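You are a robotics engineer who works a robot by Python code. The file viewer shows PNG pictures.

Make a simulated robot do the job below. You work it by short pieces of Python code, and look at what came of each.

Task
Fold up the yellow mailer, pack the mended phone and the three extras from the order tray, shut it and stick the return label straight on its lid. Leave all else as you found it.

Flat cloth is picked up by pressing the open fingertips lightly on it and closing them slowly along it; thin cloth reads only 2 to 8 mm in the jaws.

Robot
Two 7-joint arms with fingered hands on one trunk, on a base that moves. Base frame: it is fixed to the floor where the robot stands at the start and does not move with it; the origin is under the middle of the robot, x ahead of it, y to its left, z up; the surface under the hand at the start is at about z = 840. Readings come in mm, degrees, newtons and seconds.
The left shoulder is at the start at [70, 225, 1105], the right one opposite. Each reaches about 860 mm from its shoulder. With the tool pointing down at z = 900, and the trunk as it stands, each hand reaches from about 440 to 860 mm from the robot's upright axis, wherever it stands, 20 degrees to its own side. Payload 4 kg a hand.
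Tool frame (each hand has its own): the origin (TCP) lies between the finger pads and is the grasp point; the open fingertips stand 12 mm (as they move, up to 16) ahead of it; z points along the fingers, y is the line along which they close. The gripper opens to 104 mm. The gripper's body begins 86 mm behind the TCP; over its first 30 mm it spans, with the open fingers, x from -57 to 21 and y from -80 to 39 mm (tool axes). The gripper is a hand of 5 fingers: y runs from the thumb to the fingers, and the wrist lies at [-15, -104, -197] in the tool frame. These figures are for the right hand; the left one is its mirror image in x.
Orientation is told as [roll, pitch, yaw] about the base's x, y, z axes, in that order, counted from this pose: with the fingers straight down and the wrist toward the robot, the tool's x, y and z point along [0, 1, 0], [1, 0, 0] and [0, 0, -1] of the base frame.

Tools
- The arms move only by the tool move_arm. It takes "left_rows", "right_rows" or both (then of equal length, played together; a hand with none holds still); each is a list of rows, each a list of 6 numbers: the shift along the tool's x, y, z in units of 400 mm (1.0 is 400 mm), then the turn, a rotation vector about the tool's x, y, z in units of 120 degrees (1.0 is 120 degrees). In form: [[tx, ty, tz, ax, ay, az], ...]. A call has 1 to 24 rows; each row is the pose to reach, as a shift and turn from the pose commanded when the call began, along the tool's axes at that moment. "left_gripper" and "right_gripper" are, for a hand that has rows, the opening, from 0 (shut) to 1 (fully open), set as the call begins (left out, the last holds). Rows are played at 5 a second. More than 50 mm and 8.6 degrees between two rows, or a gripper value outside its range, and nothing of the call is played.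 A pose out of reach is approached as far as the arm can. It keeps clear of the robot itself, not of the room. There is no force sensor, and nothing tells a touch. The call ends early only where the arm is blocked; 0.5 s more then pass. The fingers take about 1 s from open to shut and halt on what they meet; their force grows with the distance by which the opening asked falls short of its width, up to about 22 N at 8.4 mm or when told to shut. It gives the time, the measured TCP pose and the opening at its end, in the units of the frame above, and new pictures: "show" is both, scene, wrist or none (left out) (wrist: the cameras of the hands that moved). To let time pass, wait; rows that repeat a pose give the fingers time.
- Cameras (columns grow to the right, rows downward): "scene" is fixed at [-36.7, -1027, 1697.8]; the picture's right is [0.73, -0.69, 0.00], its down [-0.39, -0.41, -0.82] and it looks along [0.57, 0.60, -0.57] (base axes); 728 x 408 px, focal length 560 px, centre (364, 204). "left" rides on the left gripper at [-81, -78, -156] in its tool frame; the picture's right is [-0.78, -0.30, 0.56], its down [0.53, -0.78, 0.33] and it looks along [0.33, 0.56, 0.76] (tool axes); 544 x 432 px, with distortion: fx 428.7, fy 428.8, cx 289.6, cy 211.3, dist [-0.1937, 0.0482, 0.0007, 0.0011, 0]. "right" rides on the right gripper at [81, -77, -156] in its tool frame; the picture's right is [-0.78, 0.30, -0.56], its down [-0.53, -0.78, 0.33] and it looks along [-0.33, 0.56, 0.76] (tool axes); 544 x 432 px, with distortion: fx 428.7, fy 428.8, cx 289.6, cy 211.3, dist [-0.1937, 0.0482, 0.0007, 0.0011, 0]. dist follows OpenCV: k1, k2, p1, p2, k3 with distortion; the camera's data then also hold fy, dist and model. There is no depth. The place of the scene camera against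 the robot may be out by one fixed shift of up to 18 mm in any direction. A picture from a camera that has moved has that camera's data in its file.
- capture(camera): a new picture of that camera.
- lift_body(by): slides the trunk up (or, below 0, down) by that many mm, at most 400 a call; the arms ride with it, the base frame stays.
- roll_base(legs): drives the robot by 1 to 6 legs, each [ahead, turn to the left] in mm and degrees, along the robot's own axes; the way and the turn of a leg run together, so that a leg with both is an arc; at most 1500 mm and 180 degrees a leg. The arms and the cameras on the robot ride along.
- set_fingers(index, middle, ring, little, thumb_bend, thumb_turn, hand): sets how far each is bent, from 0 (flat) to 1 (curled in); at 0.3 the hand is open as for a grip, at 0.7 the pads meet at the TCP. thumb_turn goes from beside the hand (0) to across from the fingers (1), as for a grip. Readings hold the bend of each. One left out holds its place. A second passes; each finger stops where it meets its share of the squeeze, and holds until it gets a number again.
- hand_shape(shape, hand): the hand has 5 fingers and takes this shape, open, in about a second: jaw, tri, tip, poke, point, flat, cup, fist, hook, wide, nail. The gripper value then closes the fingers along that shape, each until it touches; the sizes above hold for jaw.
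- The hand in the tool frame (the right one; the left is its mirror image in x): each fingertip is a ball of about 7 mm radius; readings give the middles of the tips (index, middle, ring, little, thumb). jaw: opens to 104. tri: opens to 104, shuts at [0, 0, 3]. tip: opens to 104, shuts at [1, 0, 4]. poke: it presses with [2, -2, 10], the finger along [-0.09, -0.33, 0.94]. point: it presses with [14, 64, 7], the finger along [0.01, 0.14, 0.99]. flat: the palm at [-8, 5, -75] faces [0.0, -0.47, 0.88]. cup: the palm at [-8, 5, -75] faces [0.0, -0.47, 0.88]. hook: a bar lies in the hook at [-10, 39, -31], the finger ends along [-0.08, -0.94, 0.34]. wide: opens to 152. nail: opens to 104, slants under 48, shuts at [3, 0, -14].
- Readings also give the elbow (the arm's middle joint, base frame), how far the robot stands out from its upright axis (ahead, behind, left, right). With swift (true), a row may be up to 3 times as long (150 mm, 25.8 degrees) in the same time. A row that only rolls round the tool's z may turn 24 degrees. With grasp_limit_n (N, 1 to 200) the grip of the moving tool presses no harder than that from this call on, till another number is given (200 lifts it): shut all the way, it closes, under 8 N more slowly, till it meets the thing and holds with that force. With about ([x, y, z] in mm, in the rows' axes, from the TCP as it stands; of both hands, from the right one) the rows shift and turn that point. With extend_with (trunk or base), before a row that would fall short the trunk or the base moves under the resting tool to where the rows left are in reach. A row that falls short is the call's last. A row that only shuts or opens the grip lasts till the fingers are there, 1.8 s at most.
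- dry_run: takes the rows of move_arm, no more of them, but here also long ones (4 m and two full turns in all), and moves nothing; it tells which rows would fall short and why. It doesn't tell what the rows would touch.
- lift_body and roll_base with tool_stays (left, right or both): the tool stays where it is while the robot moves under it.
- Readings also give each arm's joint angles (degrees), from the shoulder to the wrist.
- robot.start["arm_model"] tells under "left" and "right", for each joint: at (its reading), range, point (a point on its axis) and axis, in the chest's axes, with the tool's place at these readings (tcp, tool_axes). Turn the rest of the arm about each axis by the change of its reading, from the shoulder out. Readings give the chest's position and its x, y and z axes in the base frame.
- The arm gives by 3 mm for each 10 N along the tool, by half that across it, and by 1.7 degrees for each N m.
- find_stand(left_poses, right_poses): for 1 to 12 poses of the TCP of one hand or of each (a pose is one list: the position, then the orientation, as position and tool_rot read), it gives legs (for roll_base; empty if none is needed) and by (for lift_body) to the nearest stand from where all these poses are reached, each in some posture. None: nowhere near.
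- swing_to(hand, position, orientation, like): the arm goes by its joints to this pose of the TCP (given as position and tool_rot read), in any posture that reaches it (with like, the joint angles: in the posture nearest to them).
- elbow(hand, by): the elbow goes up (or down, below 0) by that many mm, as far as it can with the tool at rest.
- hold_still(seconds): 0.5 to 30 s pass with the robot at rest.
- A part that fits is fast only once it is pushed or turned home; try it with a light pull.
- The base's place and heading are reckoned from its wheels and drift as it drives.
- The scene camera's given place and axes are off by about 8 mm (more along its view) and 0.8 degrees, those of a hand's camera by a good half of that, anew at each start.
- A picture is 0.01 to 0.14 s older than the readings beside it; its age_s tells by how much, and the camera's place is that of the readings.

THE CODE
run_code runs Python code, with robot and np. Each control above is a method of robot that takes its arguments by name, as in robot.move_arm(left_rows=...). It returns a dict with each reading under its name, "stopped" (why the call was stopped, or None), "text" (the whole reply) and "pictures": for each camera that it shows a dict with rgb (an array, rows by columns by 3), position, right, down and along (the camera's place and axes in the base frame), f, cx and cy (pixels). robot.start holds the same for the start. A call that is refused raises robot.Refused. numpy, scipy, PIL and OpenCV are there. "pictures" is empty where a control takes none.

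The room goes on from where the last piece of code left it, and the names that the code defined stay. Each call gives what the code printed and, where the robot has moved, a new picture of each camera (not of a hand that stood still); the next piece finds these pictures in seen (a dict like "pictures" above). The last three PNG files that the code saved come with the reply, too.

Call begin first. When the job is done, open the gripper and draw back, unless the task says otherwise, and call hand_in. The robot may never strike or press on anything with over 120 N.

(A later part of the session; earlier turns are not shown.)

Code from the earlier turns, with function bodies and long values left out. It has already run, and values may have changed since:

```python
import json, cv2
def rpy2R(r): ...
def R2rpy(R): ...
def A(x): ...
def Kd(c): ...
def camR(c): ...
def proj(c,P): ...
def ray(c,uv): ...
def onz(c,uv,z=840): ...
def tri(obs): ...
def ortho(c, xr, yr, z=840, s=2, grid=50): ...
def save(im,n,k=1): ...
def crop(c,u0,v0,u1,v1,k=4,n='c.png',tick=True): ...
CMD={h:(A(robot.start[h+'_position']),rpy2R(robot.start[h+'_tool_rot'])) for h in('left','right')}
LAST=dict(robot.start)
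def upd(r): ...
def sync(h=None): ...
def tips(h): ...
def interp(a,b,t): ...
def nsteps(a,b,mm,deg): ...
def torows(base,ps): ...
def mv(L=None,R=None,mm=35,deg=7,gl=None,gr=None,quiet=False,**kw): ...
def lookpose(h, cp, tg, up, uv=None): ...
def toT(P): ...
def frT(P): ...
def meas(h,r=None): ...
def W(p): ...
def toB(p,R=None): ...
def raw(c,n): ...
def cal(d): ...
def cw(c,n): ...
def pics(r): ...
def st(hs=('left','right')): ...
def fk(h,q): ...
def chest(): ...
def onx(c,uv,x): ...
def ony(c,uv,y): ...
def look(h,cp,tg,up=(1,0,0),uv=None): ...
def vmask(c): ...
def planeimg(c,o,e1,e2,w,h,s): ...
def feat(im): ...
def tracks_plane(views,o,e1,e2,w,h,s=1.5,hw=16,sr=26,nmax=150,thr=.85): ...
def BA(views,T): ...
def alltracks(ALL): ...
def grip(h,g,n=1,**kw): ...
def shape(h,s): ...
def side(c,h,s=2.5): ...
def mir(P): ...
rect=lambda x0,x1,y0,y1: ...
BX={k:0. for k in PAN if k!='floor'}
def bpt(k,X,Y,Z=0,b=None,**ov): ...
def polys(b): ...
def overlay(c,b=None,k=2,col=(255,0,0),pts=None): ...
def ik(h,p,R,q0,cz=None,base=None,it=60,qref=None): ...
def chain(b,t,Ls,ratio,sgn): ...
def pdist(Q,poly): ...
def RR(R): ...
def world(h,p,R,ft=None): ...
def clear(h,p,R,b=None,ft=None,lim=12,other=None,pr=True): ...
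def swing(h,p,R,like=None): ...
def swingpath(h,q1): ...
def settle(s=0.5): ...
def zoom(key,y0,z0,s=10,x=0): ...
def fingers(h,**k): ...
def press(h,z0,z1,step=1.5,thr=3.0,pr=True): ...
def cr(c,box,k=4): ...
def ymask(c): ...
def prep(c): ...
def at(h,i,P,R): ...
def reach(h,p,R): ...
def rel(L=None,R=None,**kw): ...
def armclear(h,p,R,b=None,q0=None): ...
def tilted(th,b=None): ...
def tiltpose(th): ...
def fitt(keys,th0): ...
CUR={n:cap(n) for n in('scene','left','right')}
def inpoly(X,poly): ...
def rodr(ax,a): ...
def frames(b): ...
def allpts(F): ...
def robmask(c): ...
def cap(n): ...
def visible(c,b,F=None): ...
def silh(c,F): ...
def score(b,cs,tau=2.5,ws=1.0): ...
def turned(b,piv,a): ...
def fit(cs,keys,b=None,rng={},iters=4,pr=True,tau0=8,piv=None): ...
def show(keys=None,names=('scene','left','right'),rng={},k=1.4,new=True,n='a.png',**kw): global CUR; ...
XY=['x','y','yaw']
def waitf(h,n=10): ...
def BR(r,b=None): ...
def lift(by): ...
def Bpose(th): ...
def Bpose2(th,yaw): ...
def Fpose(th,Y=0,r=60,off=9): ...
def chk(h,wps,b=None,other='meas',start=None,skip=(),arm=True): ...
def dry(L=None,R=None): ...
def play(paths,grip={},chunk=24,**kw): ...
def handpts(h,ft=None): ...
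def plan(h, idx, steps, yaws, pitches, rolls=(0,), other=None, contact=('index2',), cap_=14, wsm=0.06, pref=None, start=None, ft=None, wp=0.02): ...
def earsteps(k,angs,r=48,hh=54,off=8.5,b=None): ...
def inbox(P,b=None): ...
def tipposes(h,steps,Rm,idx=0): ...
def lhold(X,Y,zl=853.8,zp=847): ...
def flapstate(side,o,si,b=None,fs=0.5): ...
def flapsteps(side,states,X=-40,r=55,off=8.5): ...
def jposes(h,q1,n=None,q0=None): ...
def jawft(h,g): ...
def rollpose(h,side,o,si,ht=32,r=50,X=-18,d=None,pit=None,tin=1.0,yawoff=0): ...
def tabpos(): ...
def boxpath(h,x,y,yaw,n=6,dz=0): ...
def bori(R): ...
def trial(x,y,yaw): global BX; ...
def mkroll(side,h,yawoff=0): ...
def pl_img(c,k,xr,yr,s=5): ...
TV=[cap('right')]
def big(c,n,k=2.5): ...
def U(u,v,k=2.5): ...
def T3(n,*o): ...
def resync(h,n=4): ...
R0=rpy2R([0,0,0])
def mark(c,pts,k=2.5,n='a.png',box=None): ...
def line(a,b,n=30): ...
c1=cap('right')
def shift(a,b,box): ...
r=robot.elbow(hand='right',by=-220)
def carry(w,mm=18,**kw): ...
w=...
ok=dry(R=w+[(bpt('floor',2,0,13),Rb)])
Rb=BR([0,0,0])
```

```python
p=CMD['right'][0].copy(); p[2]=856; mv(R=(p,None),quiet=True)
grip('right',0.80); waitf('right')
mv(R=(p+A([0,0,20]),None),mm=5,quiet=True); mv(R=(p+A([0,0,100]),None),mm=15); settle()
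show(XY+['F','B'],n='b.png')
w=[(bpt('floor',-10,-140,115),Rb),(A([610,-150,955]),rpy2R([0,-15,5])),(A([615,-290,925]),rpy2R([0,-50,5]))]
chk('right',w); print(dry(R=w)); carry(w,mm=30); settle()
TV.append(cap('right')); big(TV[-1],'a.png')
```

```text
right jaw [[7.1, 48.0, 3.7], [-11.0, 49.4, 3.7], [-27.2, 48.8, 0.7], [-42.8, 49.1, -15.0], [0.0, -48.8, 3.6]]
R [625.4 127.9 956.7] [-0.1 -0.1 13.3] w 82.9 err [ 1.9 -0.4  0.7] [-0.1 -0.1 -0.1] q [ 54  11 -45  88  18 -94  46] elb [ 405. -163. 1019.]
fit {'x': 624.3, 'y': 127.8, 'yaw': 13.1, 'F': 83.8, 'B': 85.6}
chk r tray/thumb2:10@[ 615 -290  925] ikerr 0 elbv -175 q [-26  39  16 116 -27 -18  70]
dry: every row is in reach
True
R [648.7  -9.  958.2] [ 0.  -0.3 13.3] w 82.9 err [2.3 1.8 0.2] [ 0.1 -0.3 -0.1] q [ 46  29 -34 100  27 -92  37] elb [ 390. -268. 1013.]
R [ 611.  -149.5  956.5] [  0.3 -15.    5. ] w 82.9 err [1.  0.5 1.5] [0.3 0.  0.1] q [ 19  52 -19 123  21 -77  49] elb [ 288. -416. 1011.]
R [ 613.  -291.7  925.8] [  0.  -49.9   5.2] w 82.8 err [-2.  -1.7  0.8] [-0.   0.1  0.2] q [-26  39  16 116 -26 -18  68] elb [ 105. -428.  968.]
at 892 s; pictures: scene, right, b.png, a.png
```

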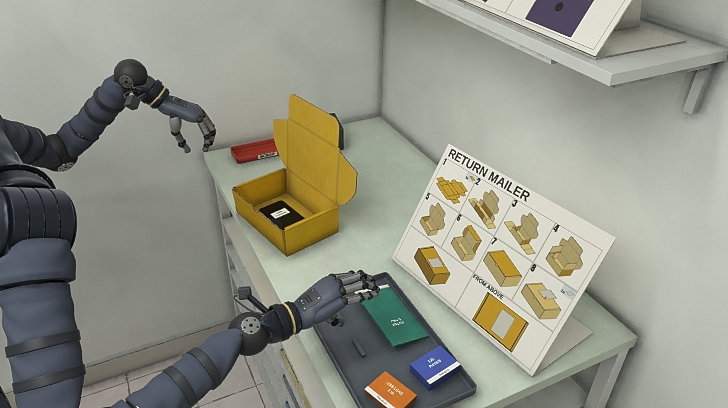

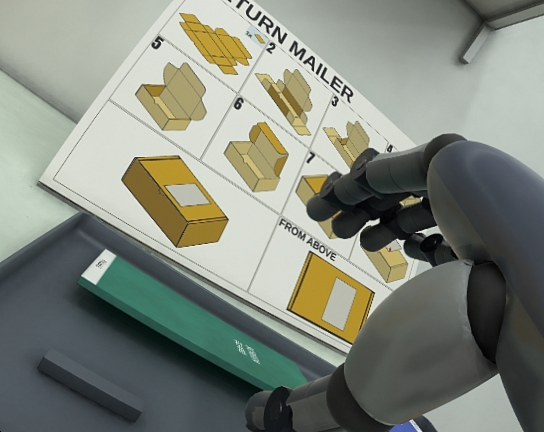

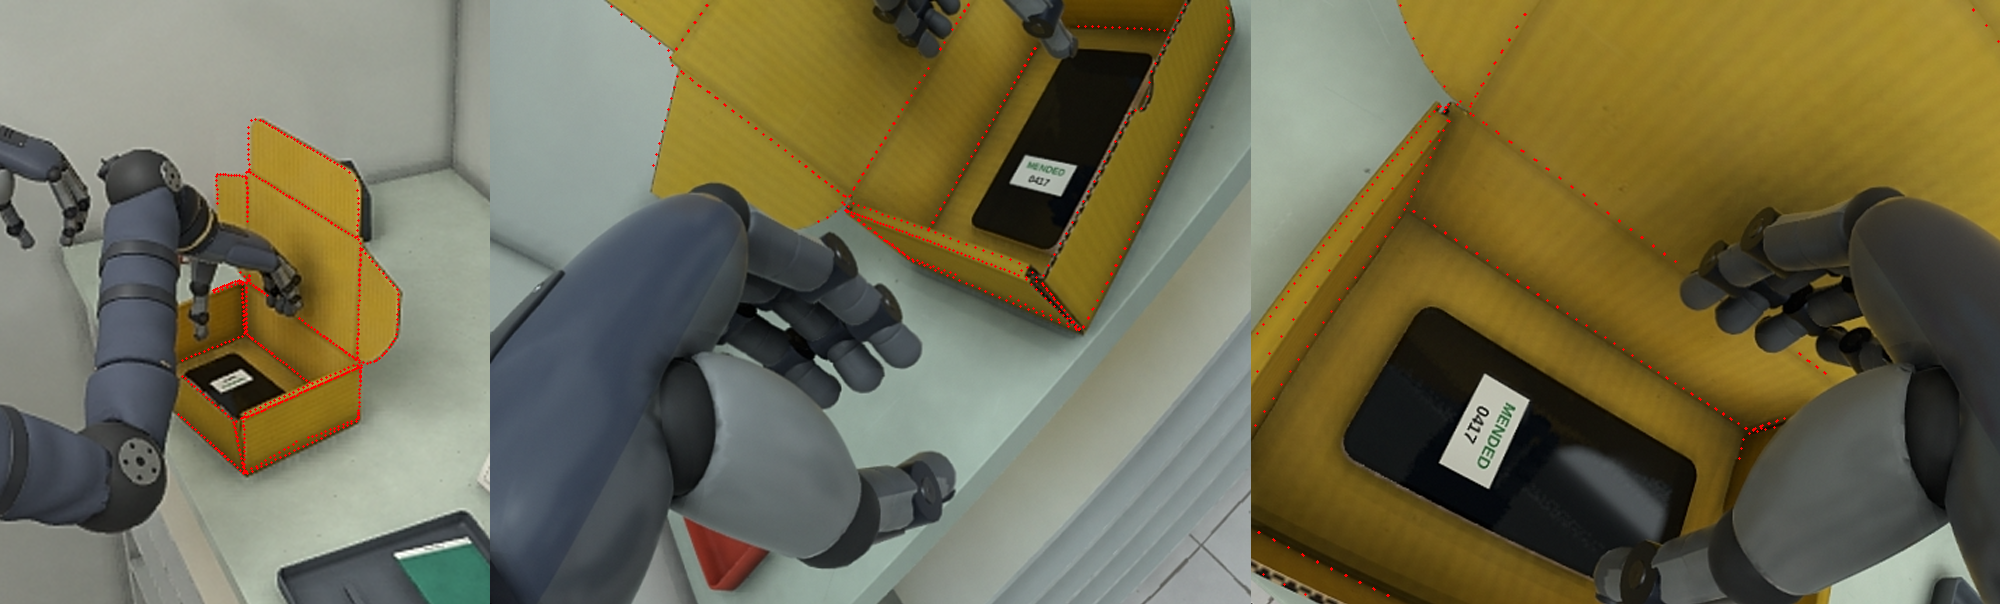

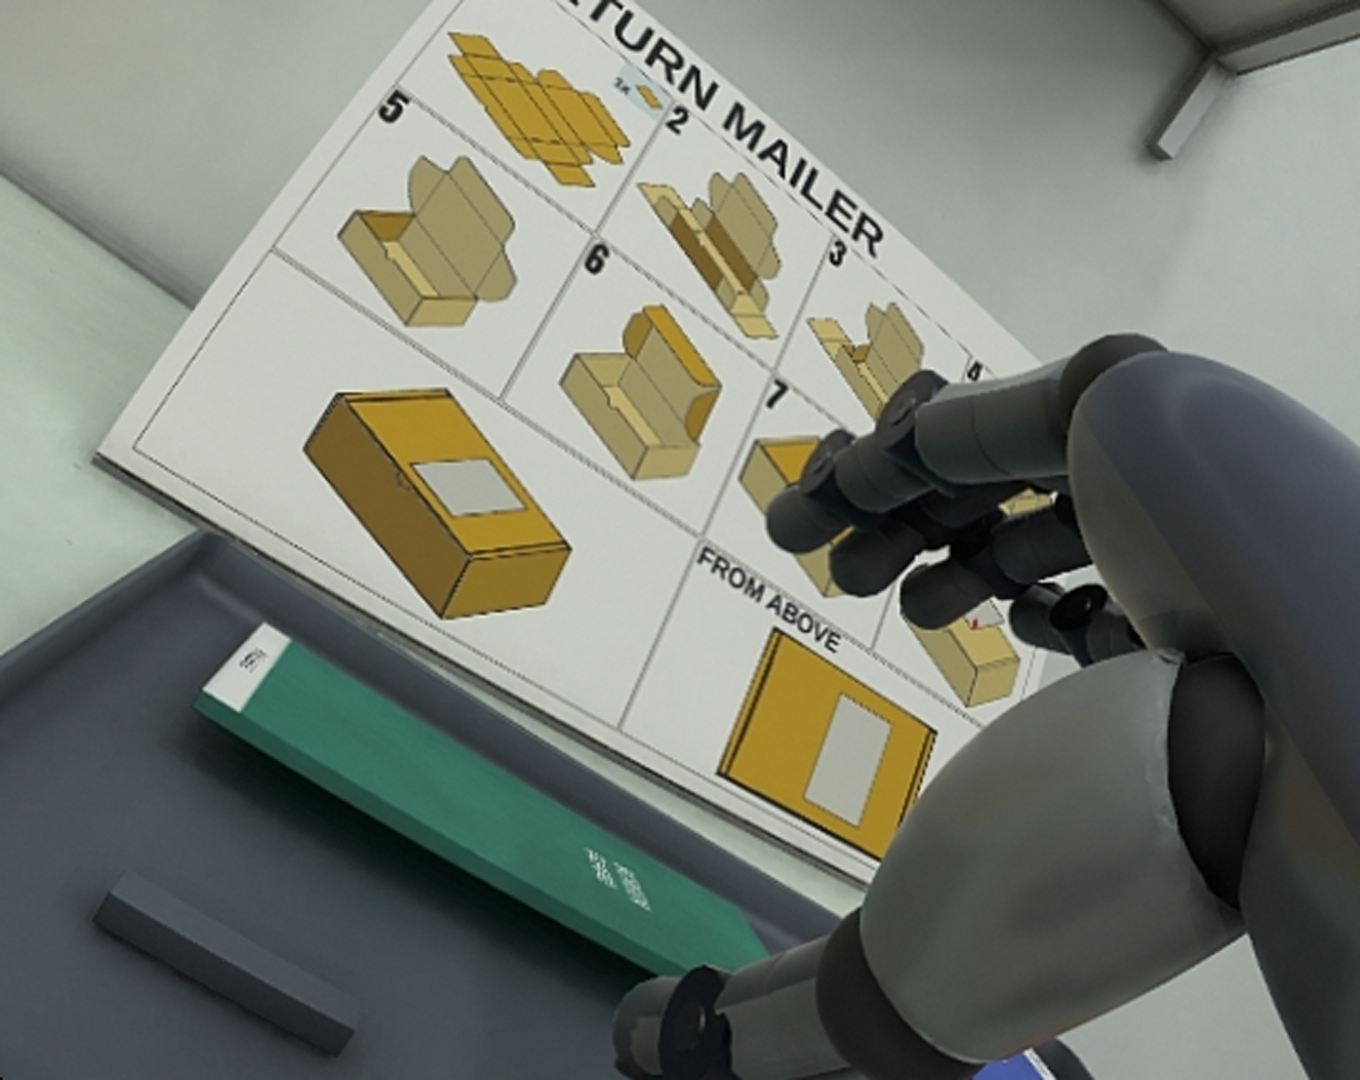

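```python
w=[(A([650,-287,930]),rpy2R([0,-20,0])),(A([678,-285,892]),R0)]
print(dry(R=w)); carry(w,mm=20,gr=1.0); waitf('right'); resync('right'); st(['right'])
c=cap('right'); TV.append(c); print(tips('right'))
G=line([656,-203,863],[658,-371,863])+line([738,-203,850.7],[738,-371,850.7])+line([747.5,-180,862],[747.5,-400,862])
mark(c,G+list(tips('right')))
```

```text
dry: every row is in reach
True
R [ 650.2 -288.   930.6] [ -0.1 -19.6  -0.2] w 98.5 err [ 0.2 -1.   0.6] [-0.1  0.4 -0.2] q [ -2  74 -10 113  23 -49  62] elb [ 239. -492. 1110.]
R [ 676.4 -284.8  891.7] [ 0.3  0.3 -0.1] w 98.5 err [-1.6  0.2 -0.3] [ 0.3  0.3 -0.1] q [ 20  50  -6  94  37 -74  24] elb [ 293. -407. 1007.]
right jaw [[5.7, 57.6, 3.2], [-11.6, 58.5, 3.7], [-26.8, 58.2, 0.4], [-42.0, 53.8, -17.0], [-0.2, -59.1, 1.4]]
resync right [-0.6  0.5 -0.2] [1.  0.5 0.2] [ 0.2  0.1 -0.2]
R [ 679.2 -285.3  891.8] [-0.4 -0.2 -0.1] w 98.5 err [ 1.2 -0.3 -0.2] [-0.4 -0.2 -0.1] q [ 20  50  -6  94  36 -74  24] elb [ 296. -407. 1005.]
[[ 736.8 -279.7  888.8]
 [ 737.7 -297.   888.4]
 [ 737.3 -312.2  891.8]
 [ 732.9 -327.3  909.3]
 [ 620.1 -285.4  890.2]]
at 902 s; pictures: scene, right, a.png
```

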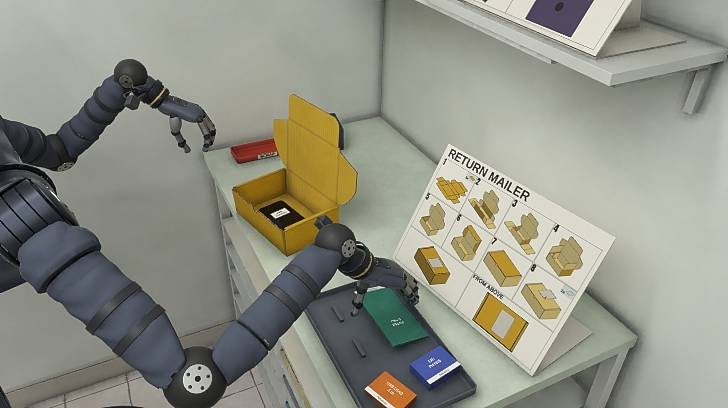

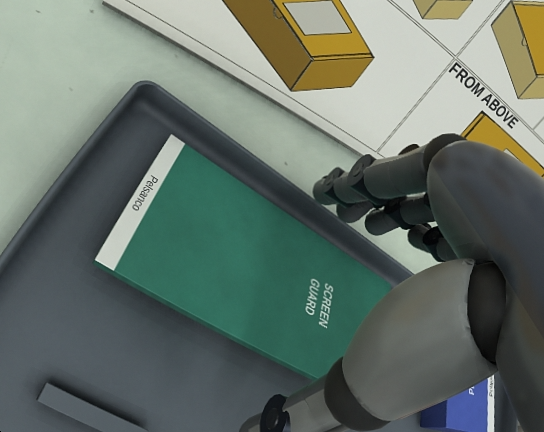

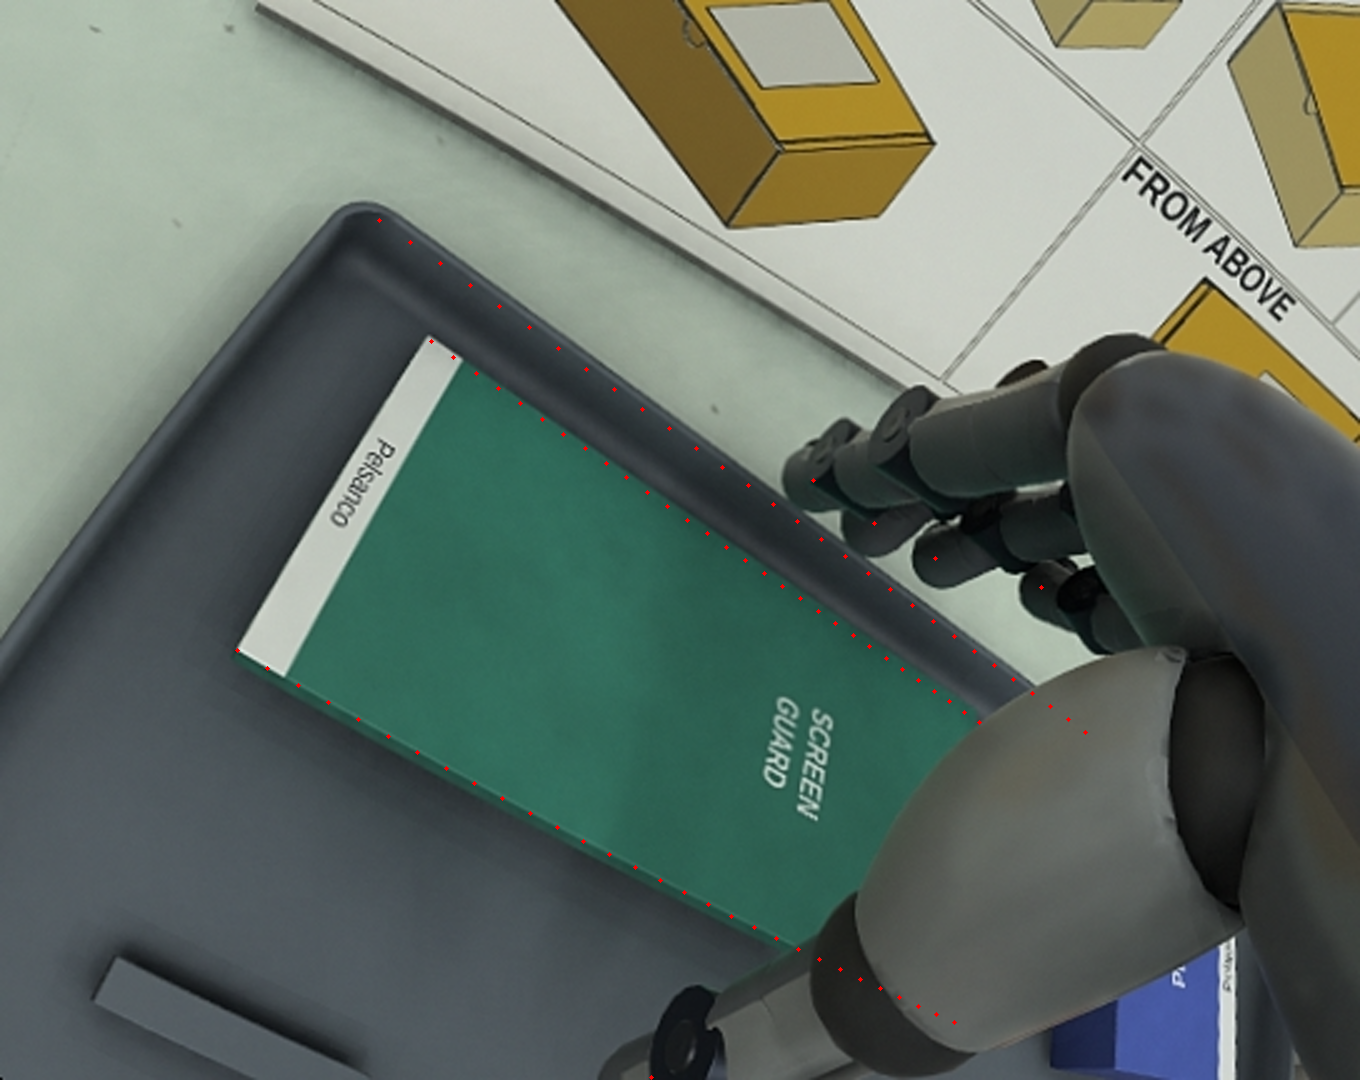

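```python
for z in (872,865,862,860.5,859):
    mv(R=(A([680.5,-284,z]),R0),mm=5); settle()
print(tips('right'))
c0=cap('right')
for u in (676.5,672.5,668.5):
    mv(R=(A([u,-284,859]),R0),mm=2); settle()
c=cap('right'); print(tips('right'))
mark(c,G+list(tips('right')))
```

```text
R [ 679.7 -285.7  871.9] [-0.4 -0.1 -0.1] w 98.5 err [-0.8 -1.7 -0.1] [-0.4 -0.1 -0.1] q [ 19  48  -7  92  35 -71  24] elb [ 290. -401. 1002.]
R [ 681.  -285.4  866. ] [-0.4 -0.1 -0.1] w 98.5 err [ 0.5 -1.4  1. ] [-0.4 -0.1 -0.1] q [ 19  48  -7  91  35 -70  24] elb [ 291. -401. 1000.]
R [ 682.5 -285.5  863.5] [-0.4 -0.1 -0.1] w 98.5 err [ 2.  -1.5  1.5] [-0.4 -0.1 -0.1] q [ 19  48  -7  91  35 -70  23] elb [ 291. -400.  998.]
R [ 682.2 -284.2  862.1] [-0.4 -0.2 -0.1] w 98.5 err [ 1.7 -0.2  1.6] [-0.4 -0.2 -0.1] q [ 18  48  -7  91  35 -70  24] elb [ 288. -400.  995.]
R [ 680.7 -286.2  860.8] [-0.4 -0.2 -0.1] w 98.5 err [ 0.2 -2.2  1.8] [-0.4 -0.2 -0.1] q [ 18  48  -7  91  34 -69  24] elb [ 292. -400.  996.]
[[ 738.4 -280.5  857.8]
 [ 739.3 -297.8  857.4]
 [ 738.9 -313.   860.8]
 [ 734.4 -328.   878.3]
 [ 621.7 -286.2  859.2]]
R [ 677.7 -284.6  858.9] [-0.4 -0.2 -0.1] w 98.8 err [ 1.2 -0.6 -0.1] [-0.4 -0.2 -0.1] q [ 17  48  -7  92  34 -69  24] elb [ 287. -405.  993.]
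R [ 673.9 -284.9  859.3] [-0.4 -0.2  0. ] w 98.3 err [ 1.4 -0.9  0.3] [-0.4 -0.2 -0. ] q [ 17  48  -6  93  34 -70  24] elb [ 284. -407.  998.]
R [ 668.9 -284.8  859.9] [-0.4 -0.2 -0.1] w 98.8 err [ 0.4 -0.8  0.9] [-0.4 -0.2 -0.1] q [ 16  49  -6  94  35 -70  25] elb [ 279. -407.  996.]
[[ 726.7 -279.5  857.3]
 [ 728.5 -295.5  855.6]
 [ 727.1 -312.   860.3]
 [ 722.5 -327.   877.8]
 [ 609.9 -284.7  858.5]]
at 912 s; pictures: scene, right, a.png
```

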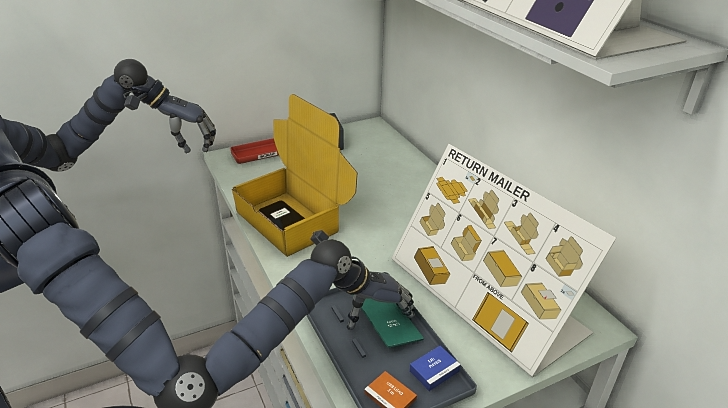

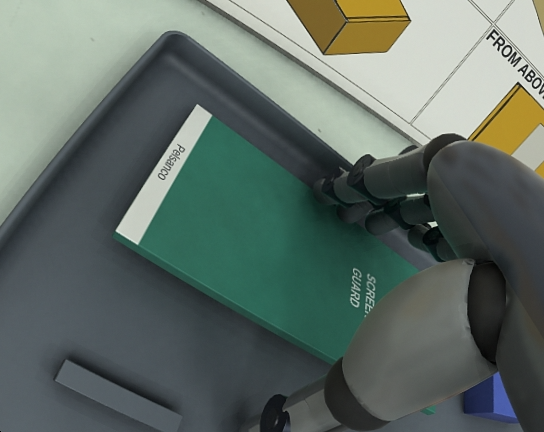

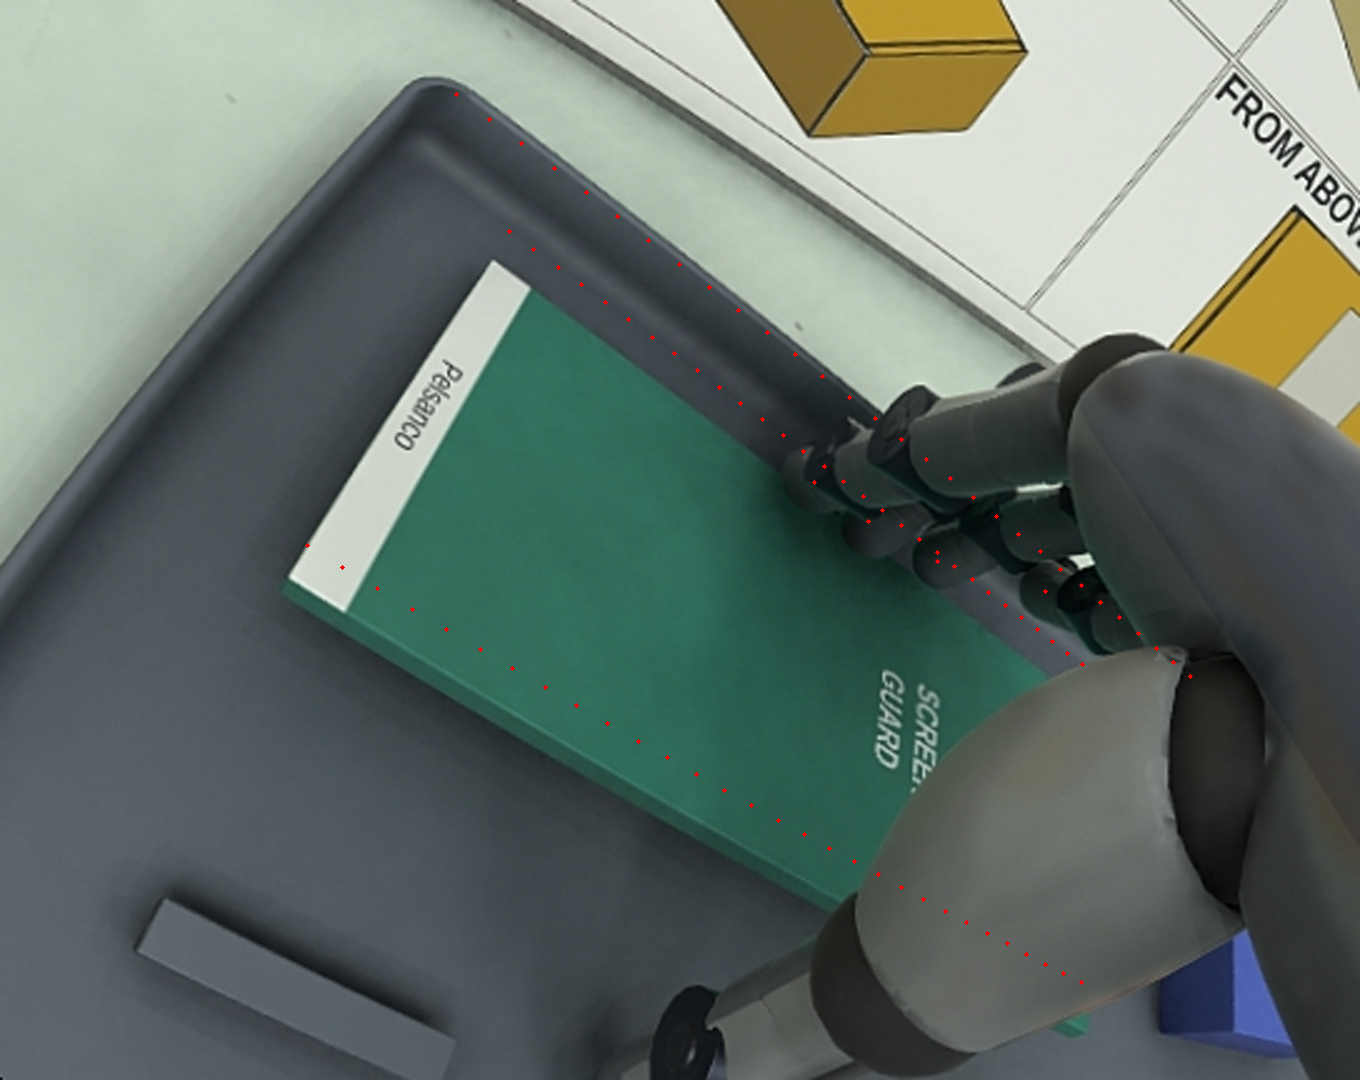

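```python
mv(R=(A([670,-284,880]),R0),mm=2.5); settle(); settle(); c=cap('right'); TV.append(c); big(c,'a.png')
mv(R=(A([630,-330,905]),rpy2R([0,-30,0])),mm=15); settle(); settle(); c=cap('right'); TV.append(c); big(c,'b.png'); print(len(TV))
```

```text
R [ 671.1 -286.1  880.8] [-0.4  0.  -0.2] w 98.2 err [ 1.1 -2.1  0.8] [-0.4  0.  -0.2] q [ 17  50  -6  95  36 -72  25] elb [ 285. -408. 1003.]
R [ 630.6 -329.7  905.6] [ -0.3 -30.2   0.4] w 98.2 err [0.6 0.3 0.6] [-0.3 -0.2  0.2] q [-18  43  20 113  19 -40  29] elb [ 148. -430.  970.]
9
at 918 s; pictures: scene, right, a.png, b.png
```

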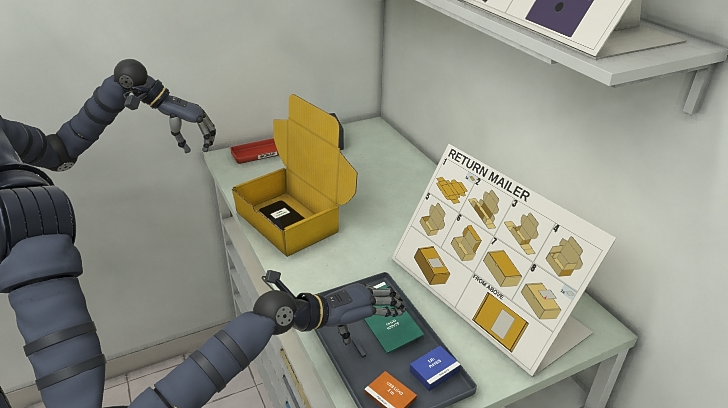

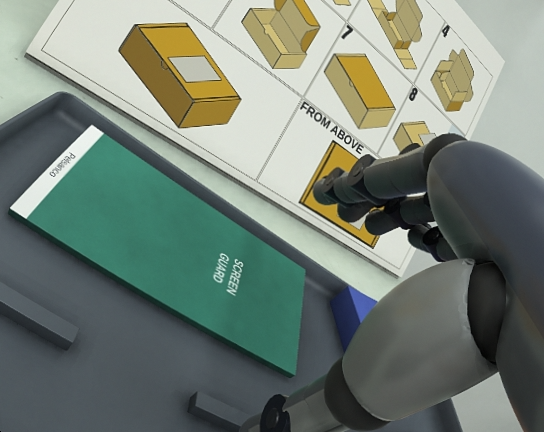

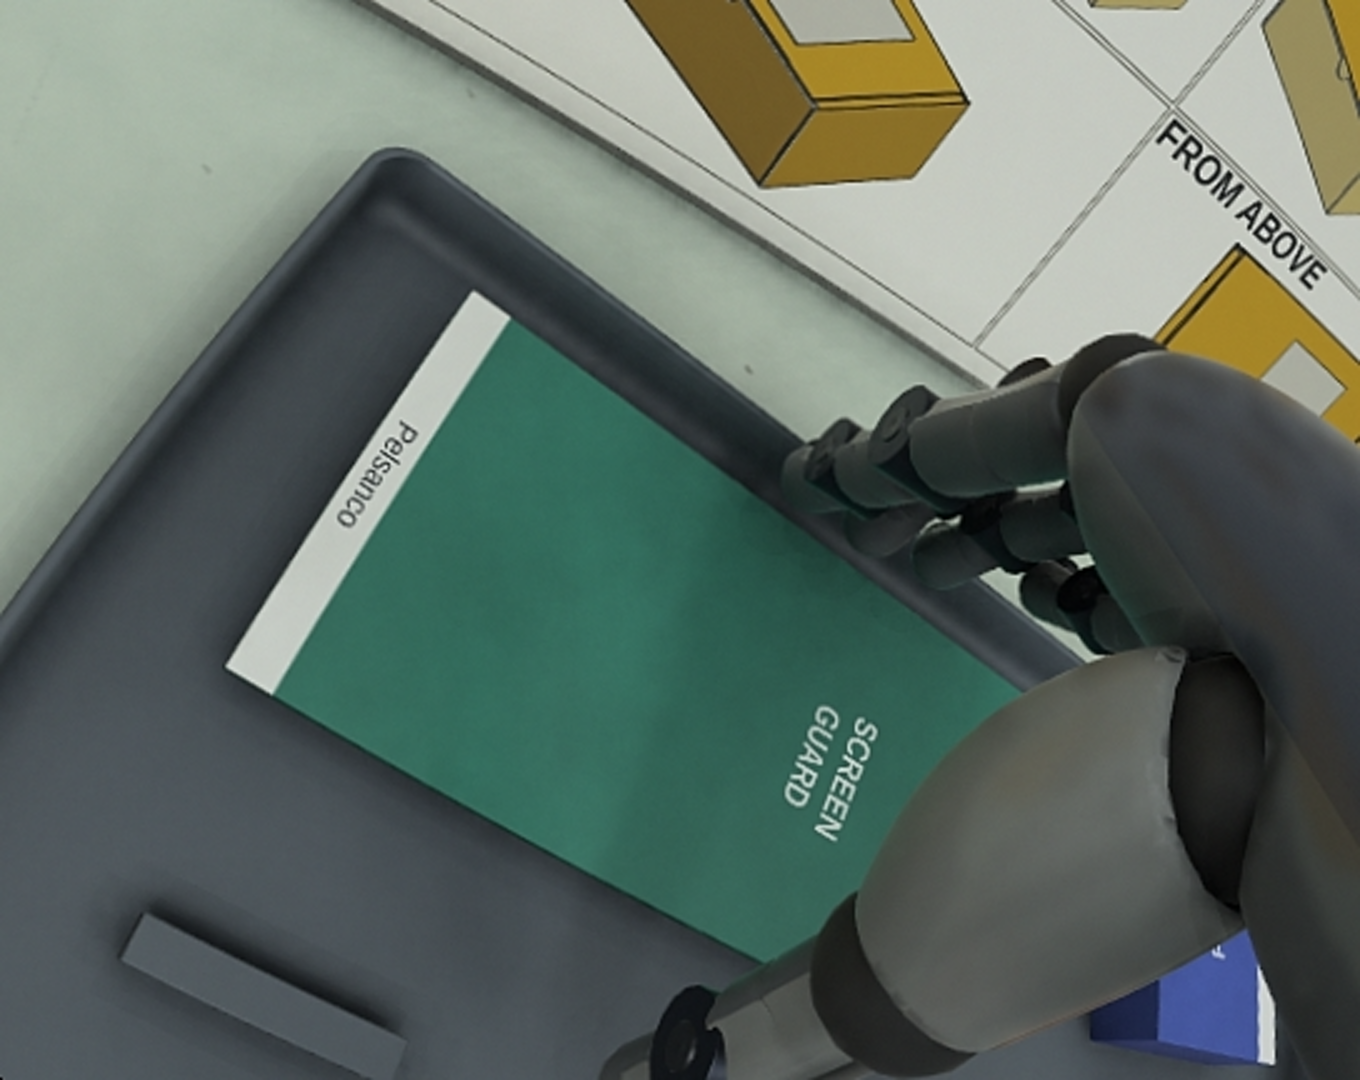

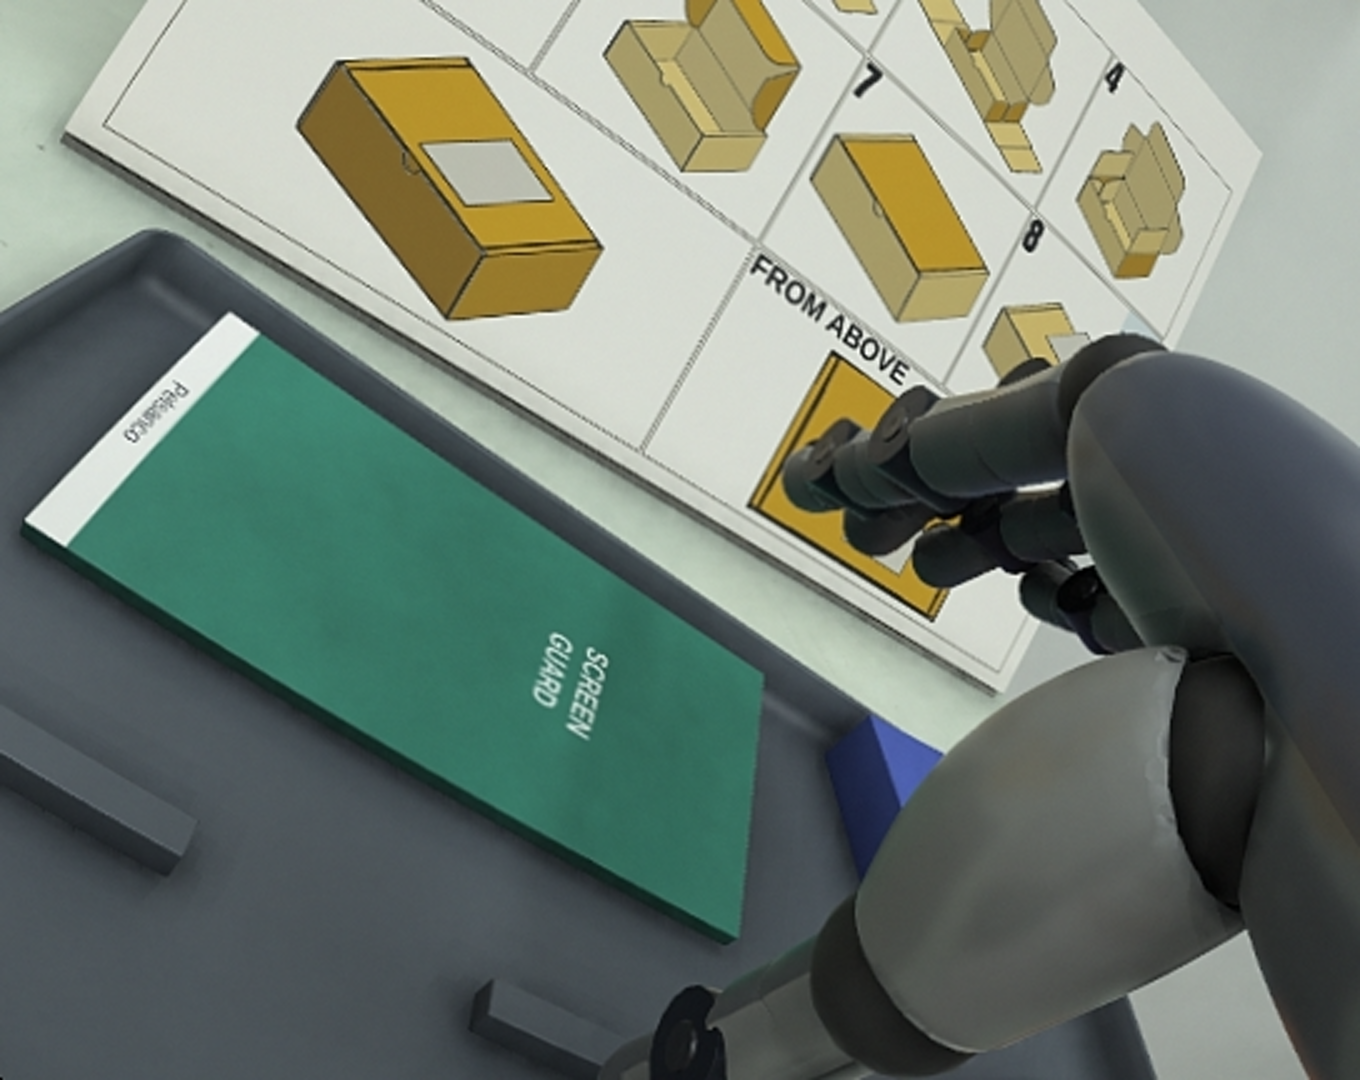

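```python
BL=T3('guard BL',(7,473,291),(8,231,312)); FLc=T3('guard FL',(7,226,666),(8,25,520))
print(onz(TV[8],U(765,675),BL[2]),onz(TV[8],U(739,936),FLc[2]), np.linalg.norm(BL-FLc))
```

```text
guard BL [ 729.4 -203.9  863.9] [0.4, 0.4]
guard FL [ 647.3 -203.1  849.5] [0.7, 0.7]
[[ 727.3 -371.1  863.9]] [[ 646.5 -370.9  849.5]] 83.31751242956186
at 918 s; pictures: none, as the robot has not moved
```

```python
Rg=rpy2R([0,-6,0.4])
w=[(A([675,-286,900]),rpy2R([0,-12,0])),(A([685.7,-286,880]),Rg)]
carry(w,mm=15,gr=0.86); waitf('right'); resync('right'); print(tips('right'))
for z in (868,863,861,859.5,858.5):
    mv(R=(A([685.7,-286,z]),Rg),mm=4); settle()
print(tips('right'))
c=cap('right'); mark(c,line(BL,[727.3,-371.1,863.9])+line(FLc,[646.5,-370.9,849.5])+list(tips('right')))
```

```text
R [ 674.  -286.8  900.1] [ -0.2 -12.1   0.1] w 87.9 err [-1.  -0.8  0.1] [-0.2 -0.1  0.1] q [  8  50   0 102  30 -62  29] elb [ 255. -424.  998.]
R [ 687.4 -288.1  879.3] [-0.4 -6.1  0.6] w 88.5 err [ 1.7 -2.1 -0.7] [-0.4 -0.1  0.2] q [ 16  49  -5  94  33 -65  25] elb [ 279. -408. 1000.]
right jaw [[6.7, 51.9, 4.0], [-10.5, 51.8, 4.5], [-27.0, 52.9, 0.4], [-42.6, 49.2, -15.4], [-0.4, -53.6, 3.3]]
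resync right [ 0.7 -0.9 -0.6] [0.8 0.7 0.5] [-0.3 -0.1  0.1]
[[ 737.5 -279.3  882.7]
 [ 737.6 -296.5  882.2]
 [ 738.4 -313.   886.4]
 [ 733.2 -328.7  901.7]
 [ 632.6 -287.4  872.2]]
R [ 685.3 -285.6  869.6] [ 0.1 -6.   0.5] w 88.5 err [-0.4  0.4  1.6] [0.1 0.  0.1] q [ 15  49  -6  94  33 -64  26] elb [ 275. -410.  998.]
R [ 685.  -286.6  864.7] [ 0.  -6.1  0.5] w 88.5 err [-0.7 -0.6  1.7] [ 0.  -0.1  0.1] q [ 14  49  -6  94  33 -63  25] elb [ 274. -411.  997.]
R [ 687.1 -286.4  862.9] [ 0.  -6.1  0.5] w 88.5 err [ 1.4 -0.4  1.9] [ 0.  -0.1  0.1] q [ 14  49  -6  93  33 -62  25] elb [ 276. -410.  996.]
R [ 685.1 -285.1  861.5] [ 0.  -6.1  0.5] w 88.5 err [-0.6  0.9  2. ] [ 0.  -0.1  0.1] q [ 14  49  -6  93  33 -62  26] elb [ 279. -408.  995.]
R [ 685.2 -285.7  860.3] [ 0.  -6.1  0.5] w 88.5 err [-0.5  0.3  1.8] [ 0.  -0.1  0.1] q [ 14  49  -6  93  33 -62  25] elb [ 274. -410.  995.]
[[ 737.  -278.4  861.6]
 [ 737.1 -295.6  861.1]
 [ 737.9 -312.1  865.3]
 [ 732.7 -327.8  880.7]
 [ 632.1 -286.5  851.3]]
at 933 s; pictures: scene, right, a.png
```

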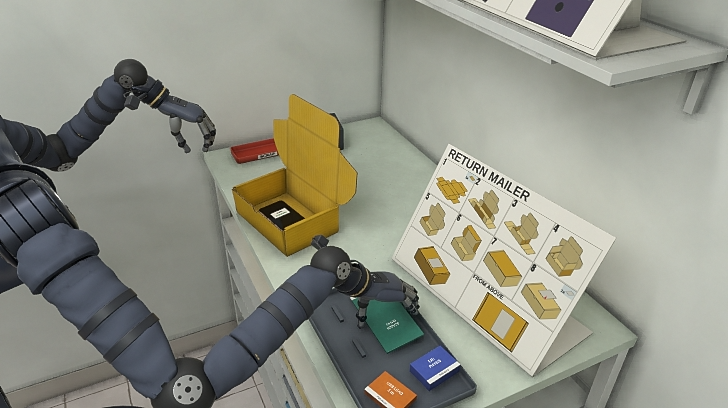

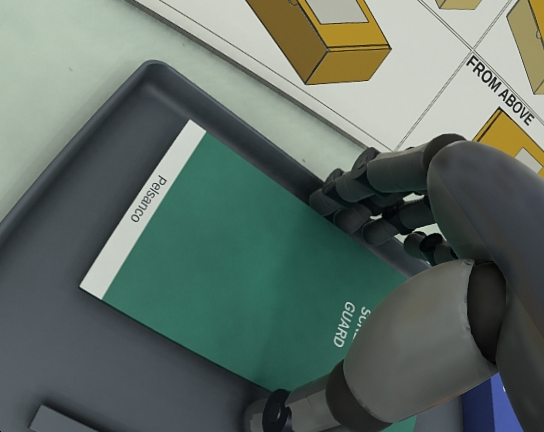

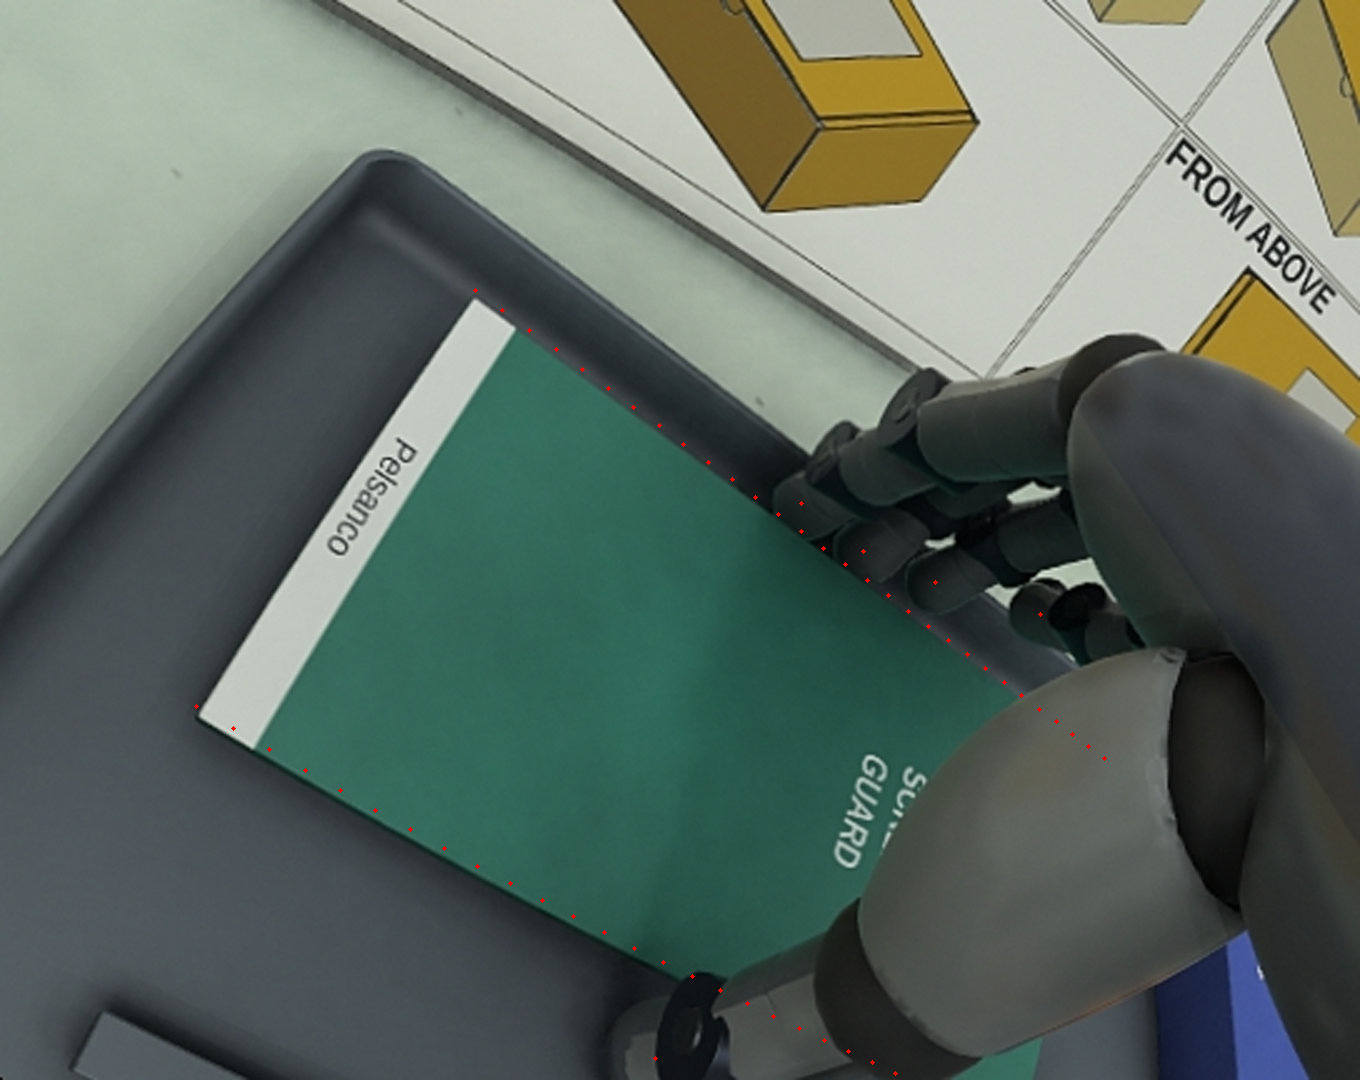

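```python
mv(R=(A([685.2,-286,857.5]),Rg),mm=4); settle()
mv(R=CMD['right'],gr=0.6,grasp_limit_n=10); waitf('right'); st(['right']); print(tips('right'))
c0=cap('right')
mv(R=(A([685.2,-286,872]),Rg),mm=3); settle(); settle()
c1=cap('right'); print(tips('right'))
save(np.hstack([cv2.resize(c['rgb'],None,fx=1.7,fy=1.7,interpolation=cv2.INTER_CUBIC) for c in (c0,c1)]),'a.png')
```

```text
R [ 686.2 -285.1  859.1] [ 0.  -6.   0.5] w 88.5 err [1.  0.9 1.6] [ 0.  -0.   0.1] q [ 14  49  -6  93  33 -62  26] elb [ 272. -409.  994.]
R [ 686.3 -284.2  861.2] [ 0.2 -5.7  0.5] w 81.0 err [1.1 1.8 3.7] [0.2 0.3 0.1] q [ 14  49  -6  93  33 -63  25] elb [ 277. -408.  994.]
right jaw [[5.6, 44.3, 4.3], [-10.9, 45.5, 3.5], [-27.8, 44.8, -0.7], [-42.4, 39.7, -11.1], [-0.3, -49.2, 2.8]]
R [ 686.3 -284.2  861.3] [ 0.2 -5.7  0.5] w 81.0 err [1.1 1.8 3.8] [0.2 0.3 0.1] q [ 14  49  -6  93  33 -63  25] elb [ 274. -412.  995.]
[[ 730.7 -278.2  861.4]
 [ 732.  -294.7  862.3]
 [ 731.  -311.6  866.3]
 [ 725.1 -326.3  876.1]
 [ 637.6 -284.9  853.6]]
R [ 684.1 -285.9  874.1] [ 0.2 -6.   0.3] w 60.2 err [-1.1  0.1  2.1] [ 0.2  0.  -0.1] q [ 15  50  -5  94  34 -64  26] elb [ 277. -413.  999.]
[[ 722.  -280.1  874.4]
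 [ 722.6 -297.1  874.1]
 [ 722.5 -313.1  877.3]
 [ 720.9 -327.8  888.8]
 [ 645.8 -286.5  866.7]]
at 938 s; pictures: scene, right, a.png
```

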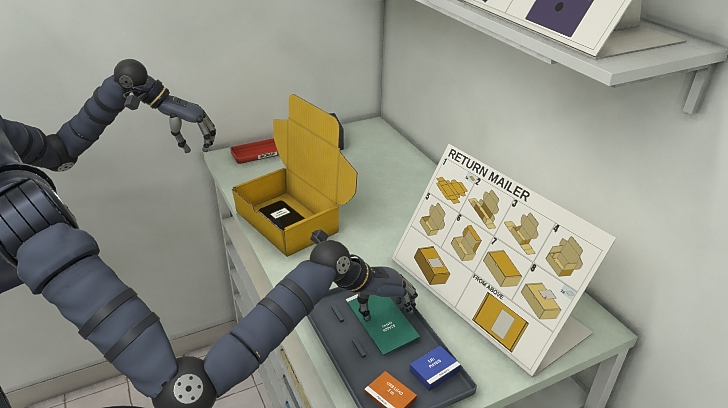

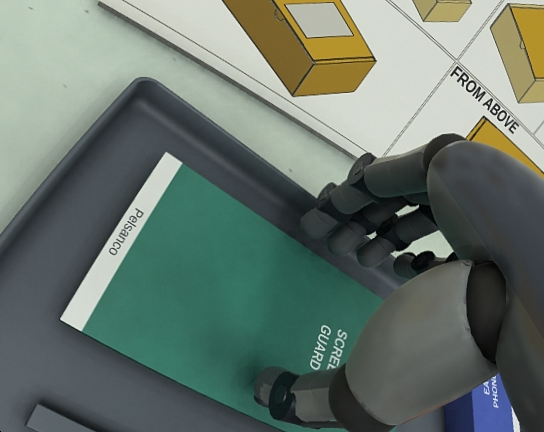

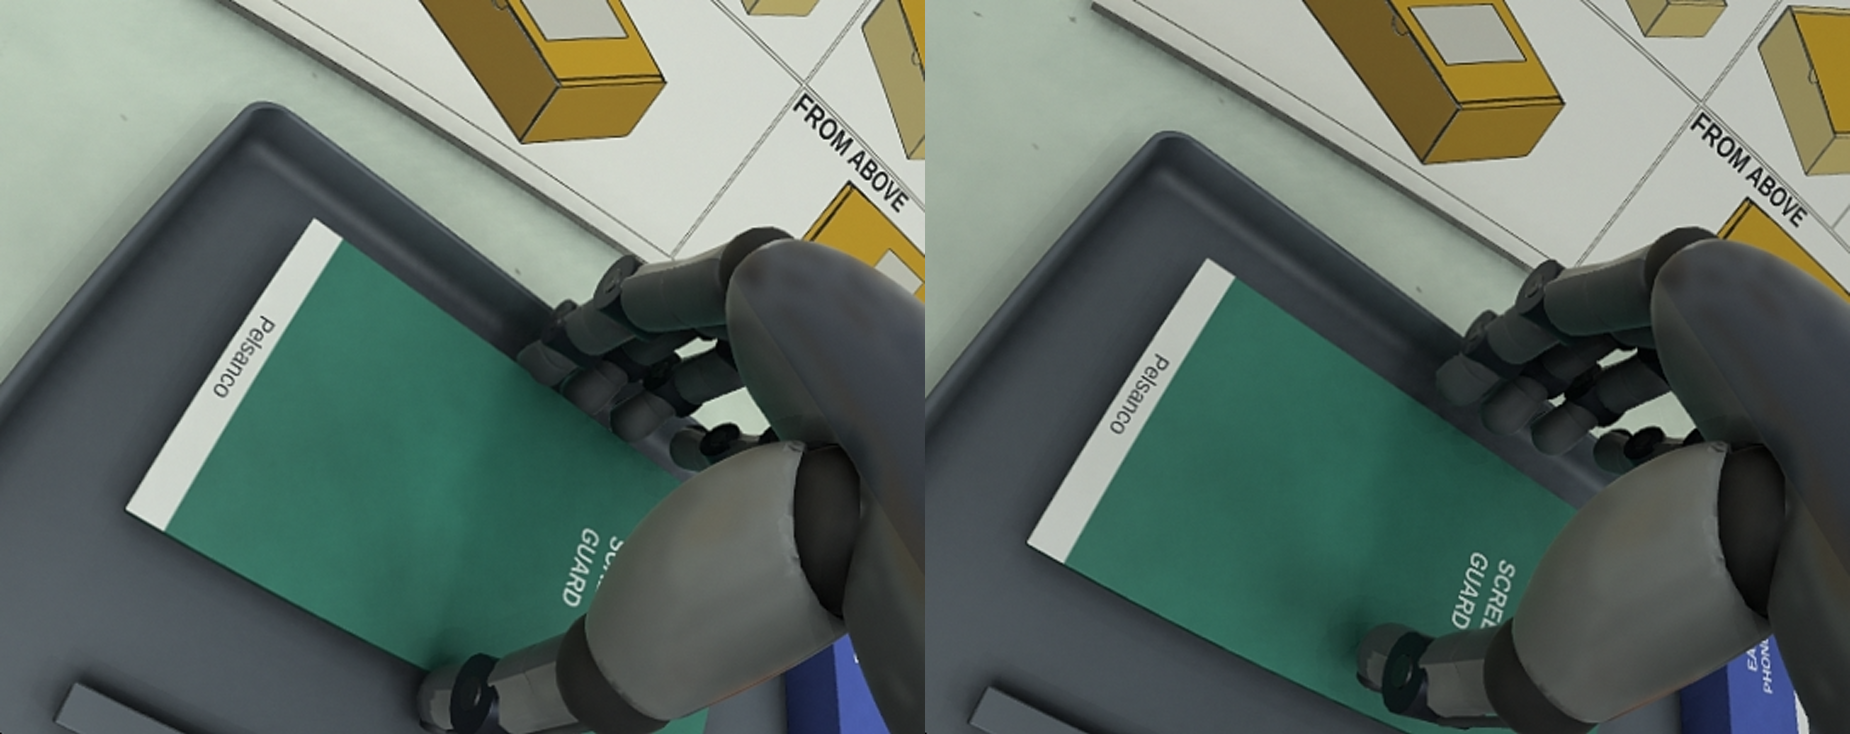

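```python
mv(R=(A([672,-286,885]),R0),mm=8,gr=1.0); waitf('right'); settle(); c=cap('right'); TV.append(c); big(c,'a.png')
mv(R=(A([620,-320,905]),rpy2R([0,-30,0])),mm=15); settle(); settle(); c=cap('right'); TV.append(c); big(c,'b.png'); print(len(TV))
```

```text
R [ 671.1 -287.1  886.1] [-0.   0.1  0. ] w 98.0 err [-0.9 -1.1  1.1] [0.  0.1 0. ] q [ 18  51  -6  95  38 -72  25] elb [ 288. -414. 1010.]
right jaw [[6.3, 56.8, 3.2], [-11.5, 59.0, 3.9], [-26.6, 59.1, -0.6], [-41.6, 52.6, -17.3], [-0.4, -60.0, 1.7]]
R [ 620.2 -320.1  905.5] [  0.2 -30.   -0.3] w 98.0 err [ 0.2 -0.1  0.5] [ 0.2 -0.  -0.2] q [-20  42  20 116  17 -41  32] elb [ 142. -431.  974.]
11
at 943 s; pictures: scene, right, a.png, b.png
```

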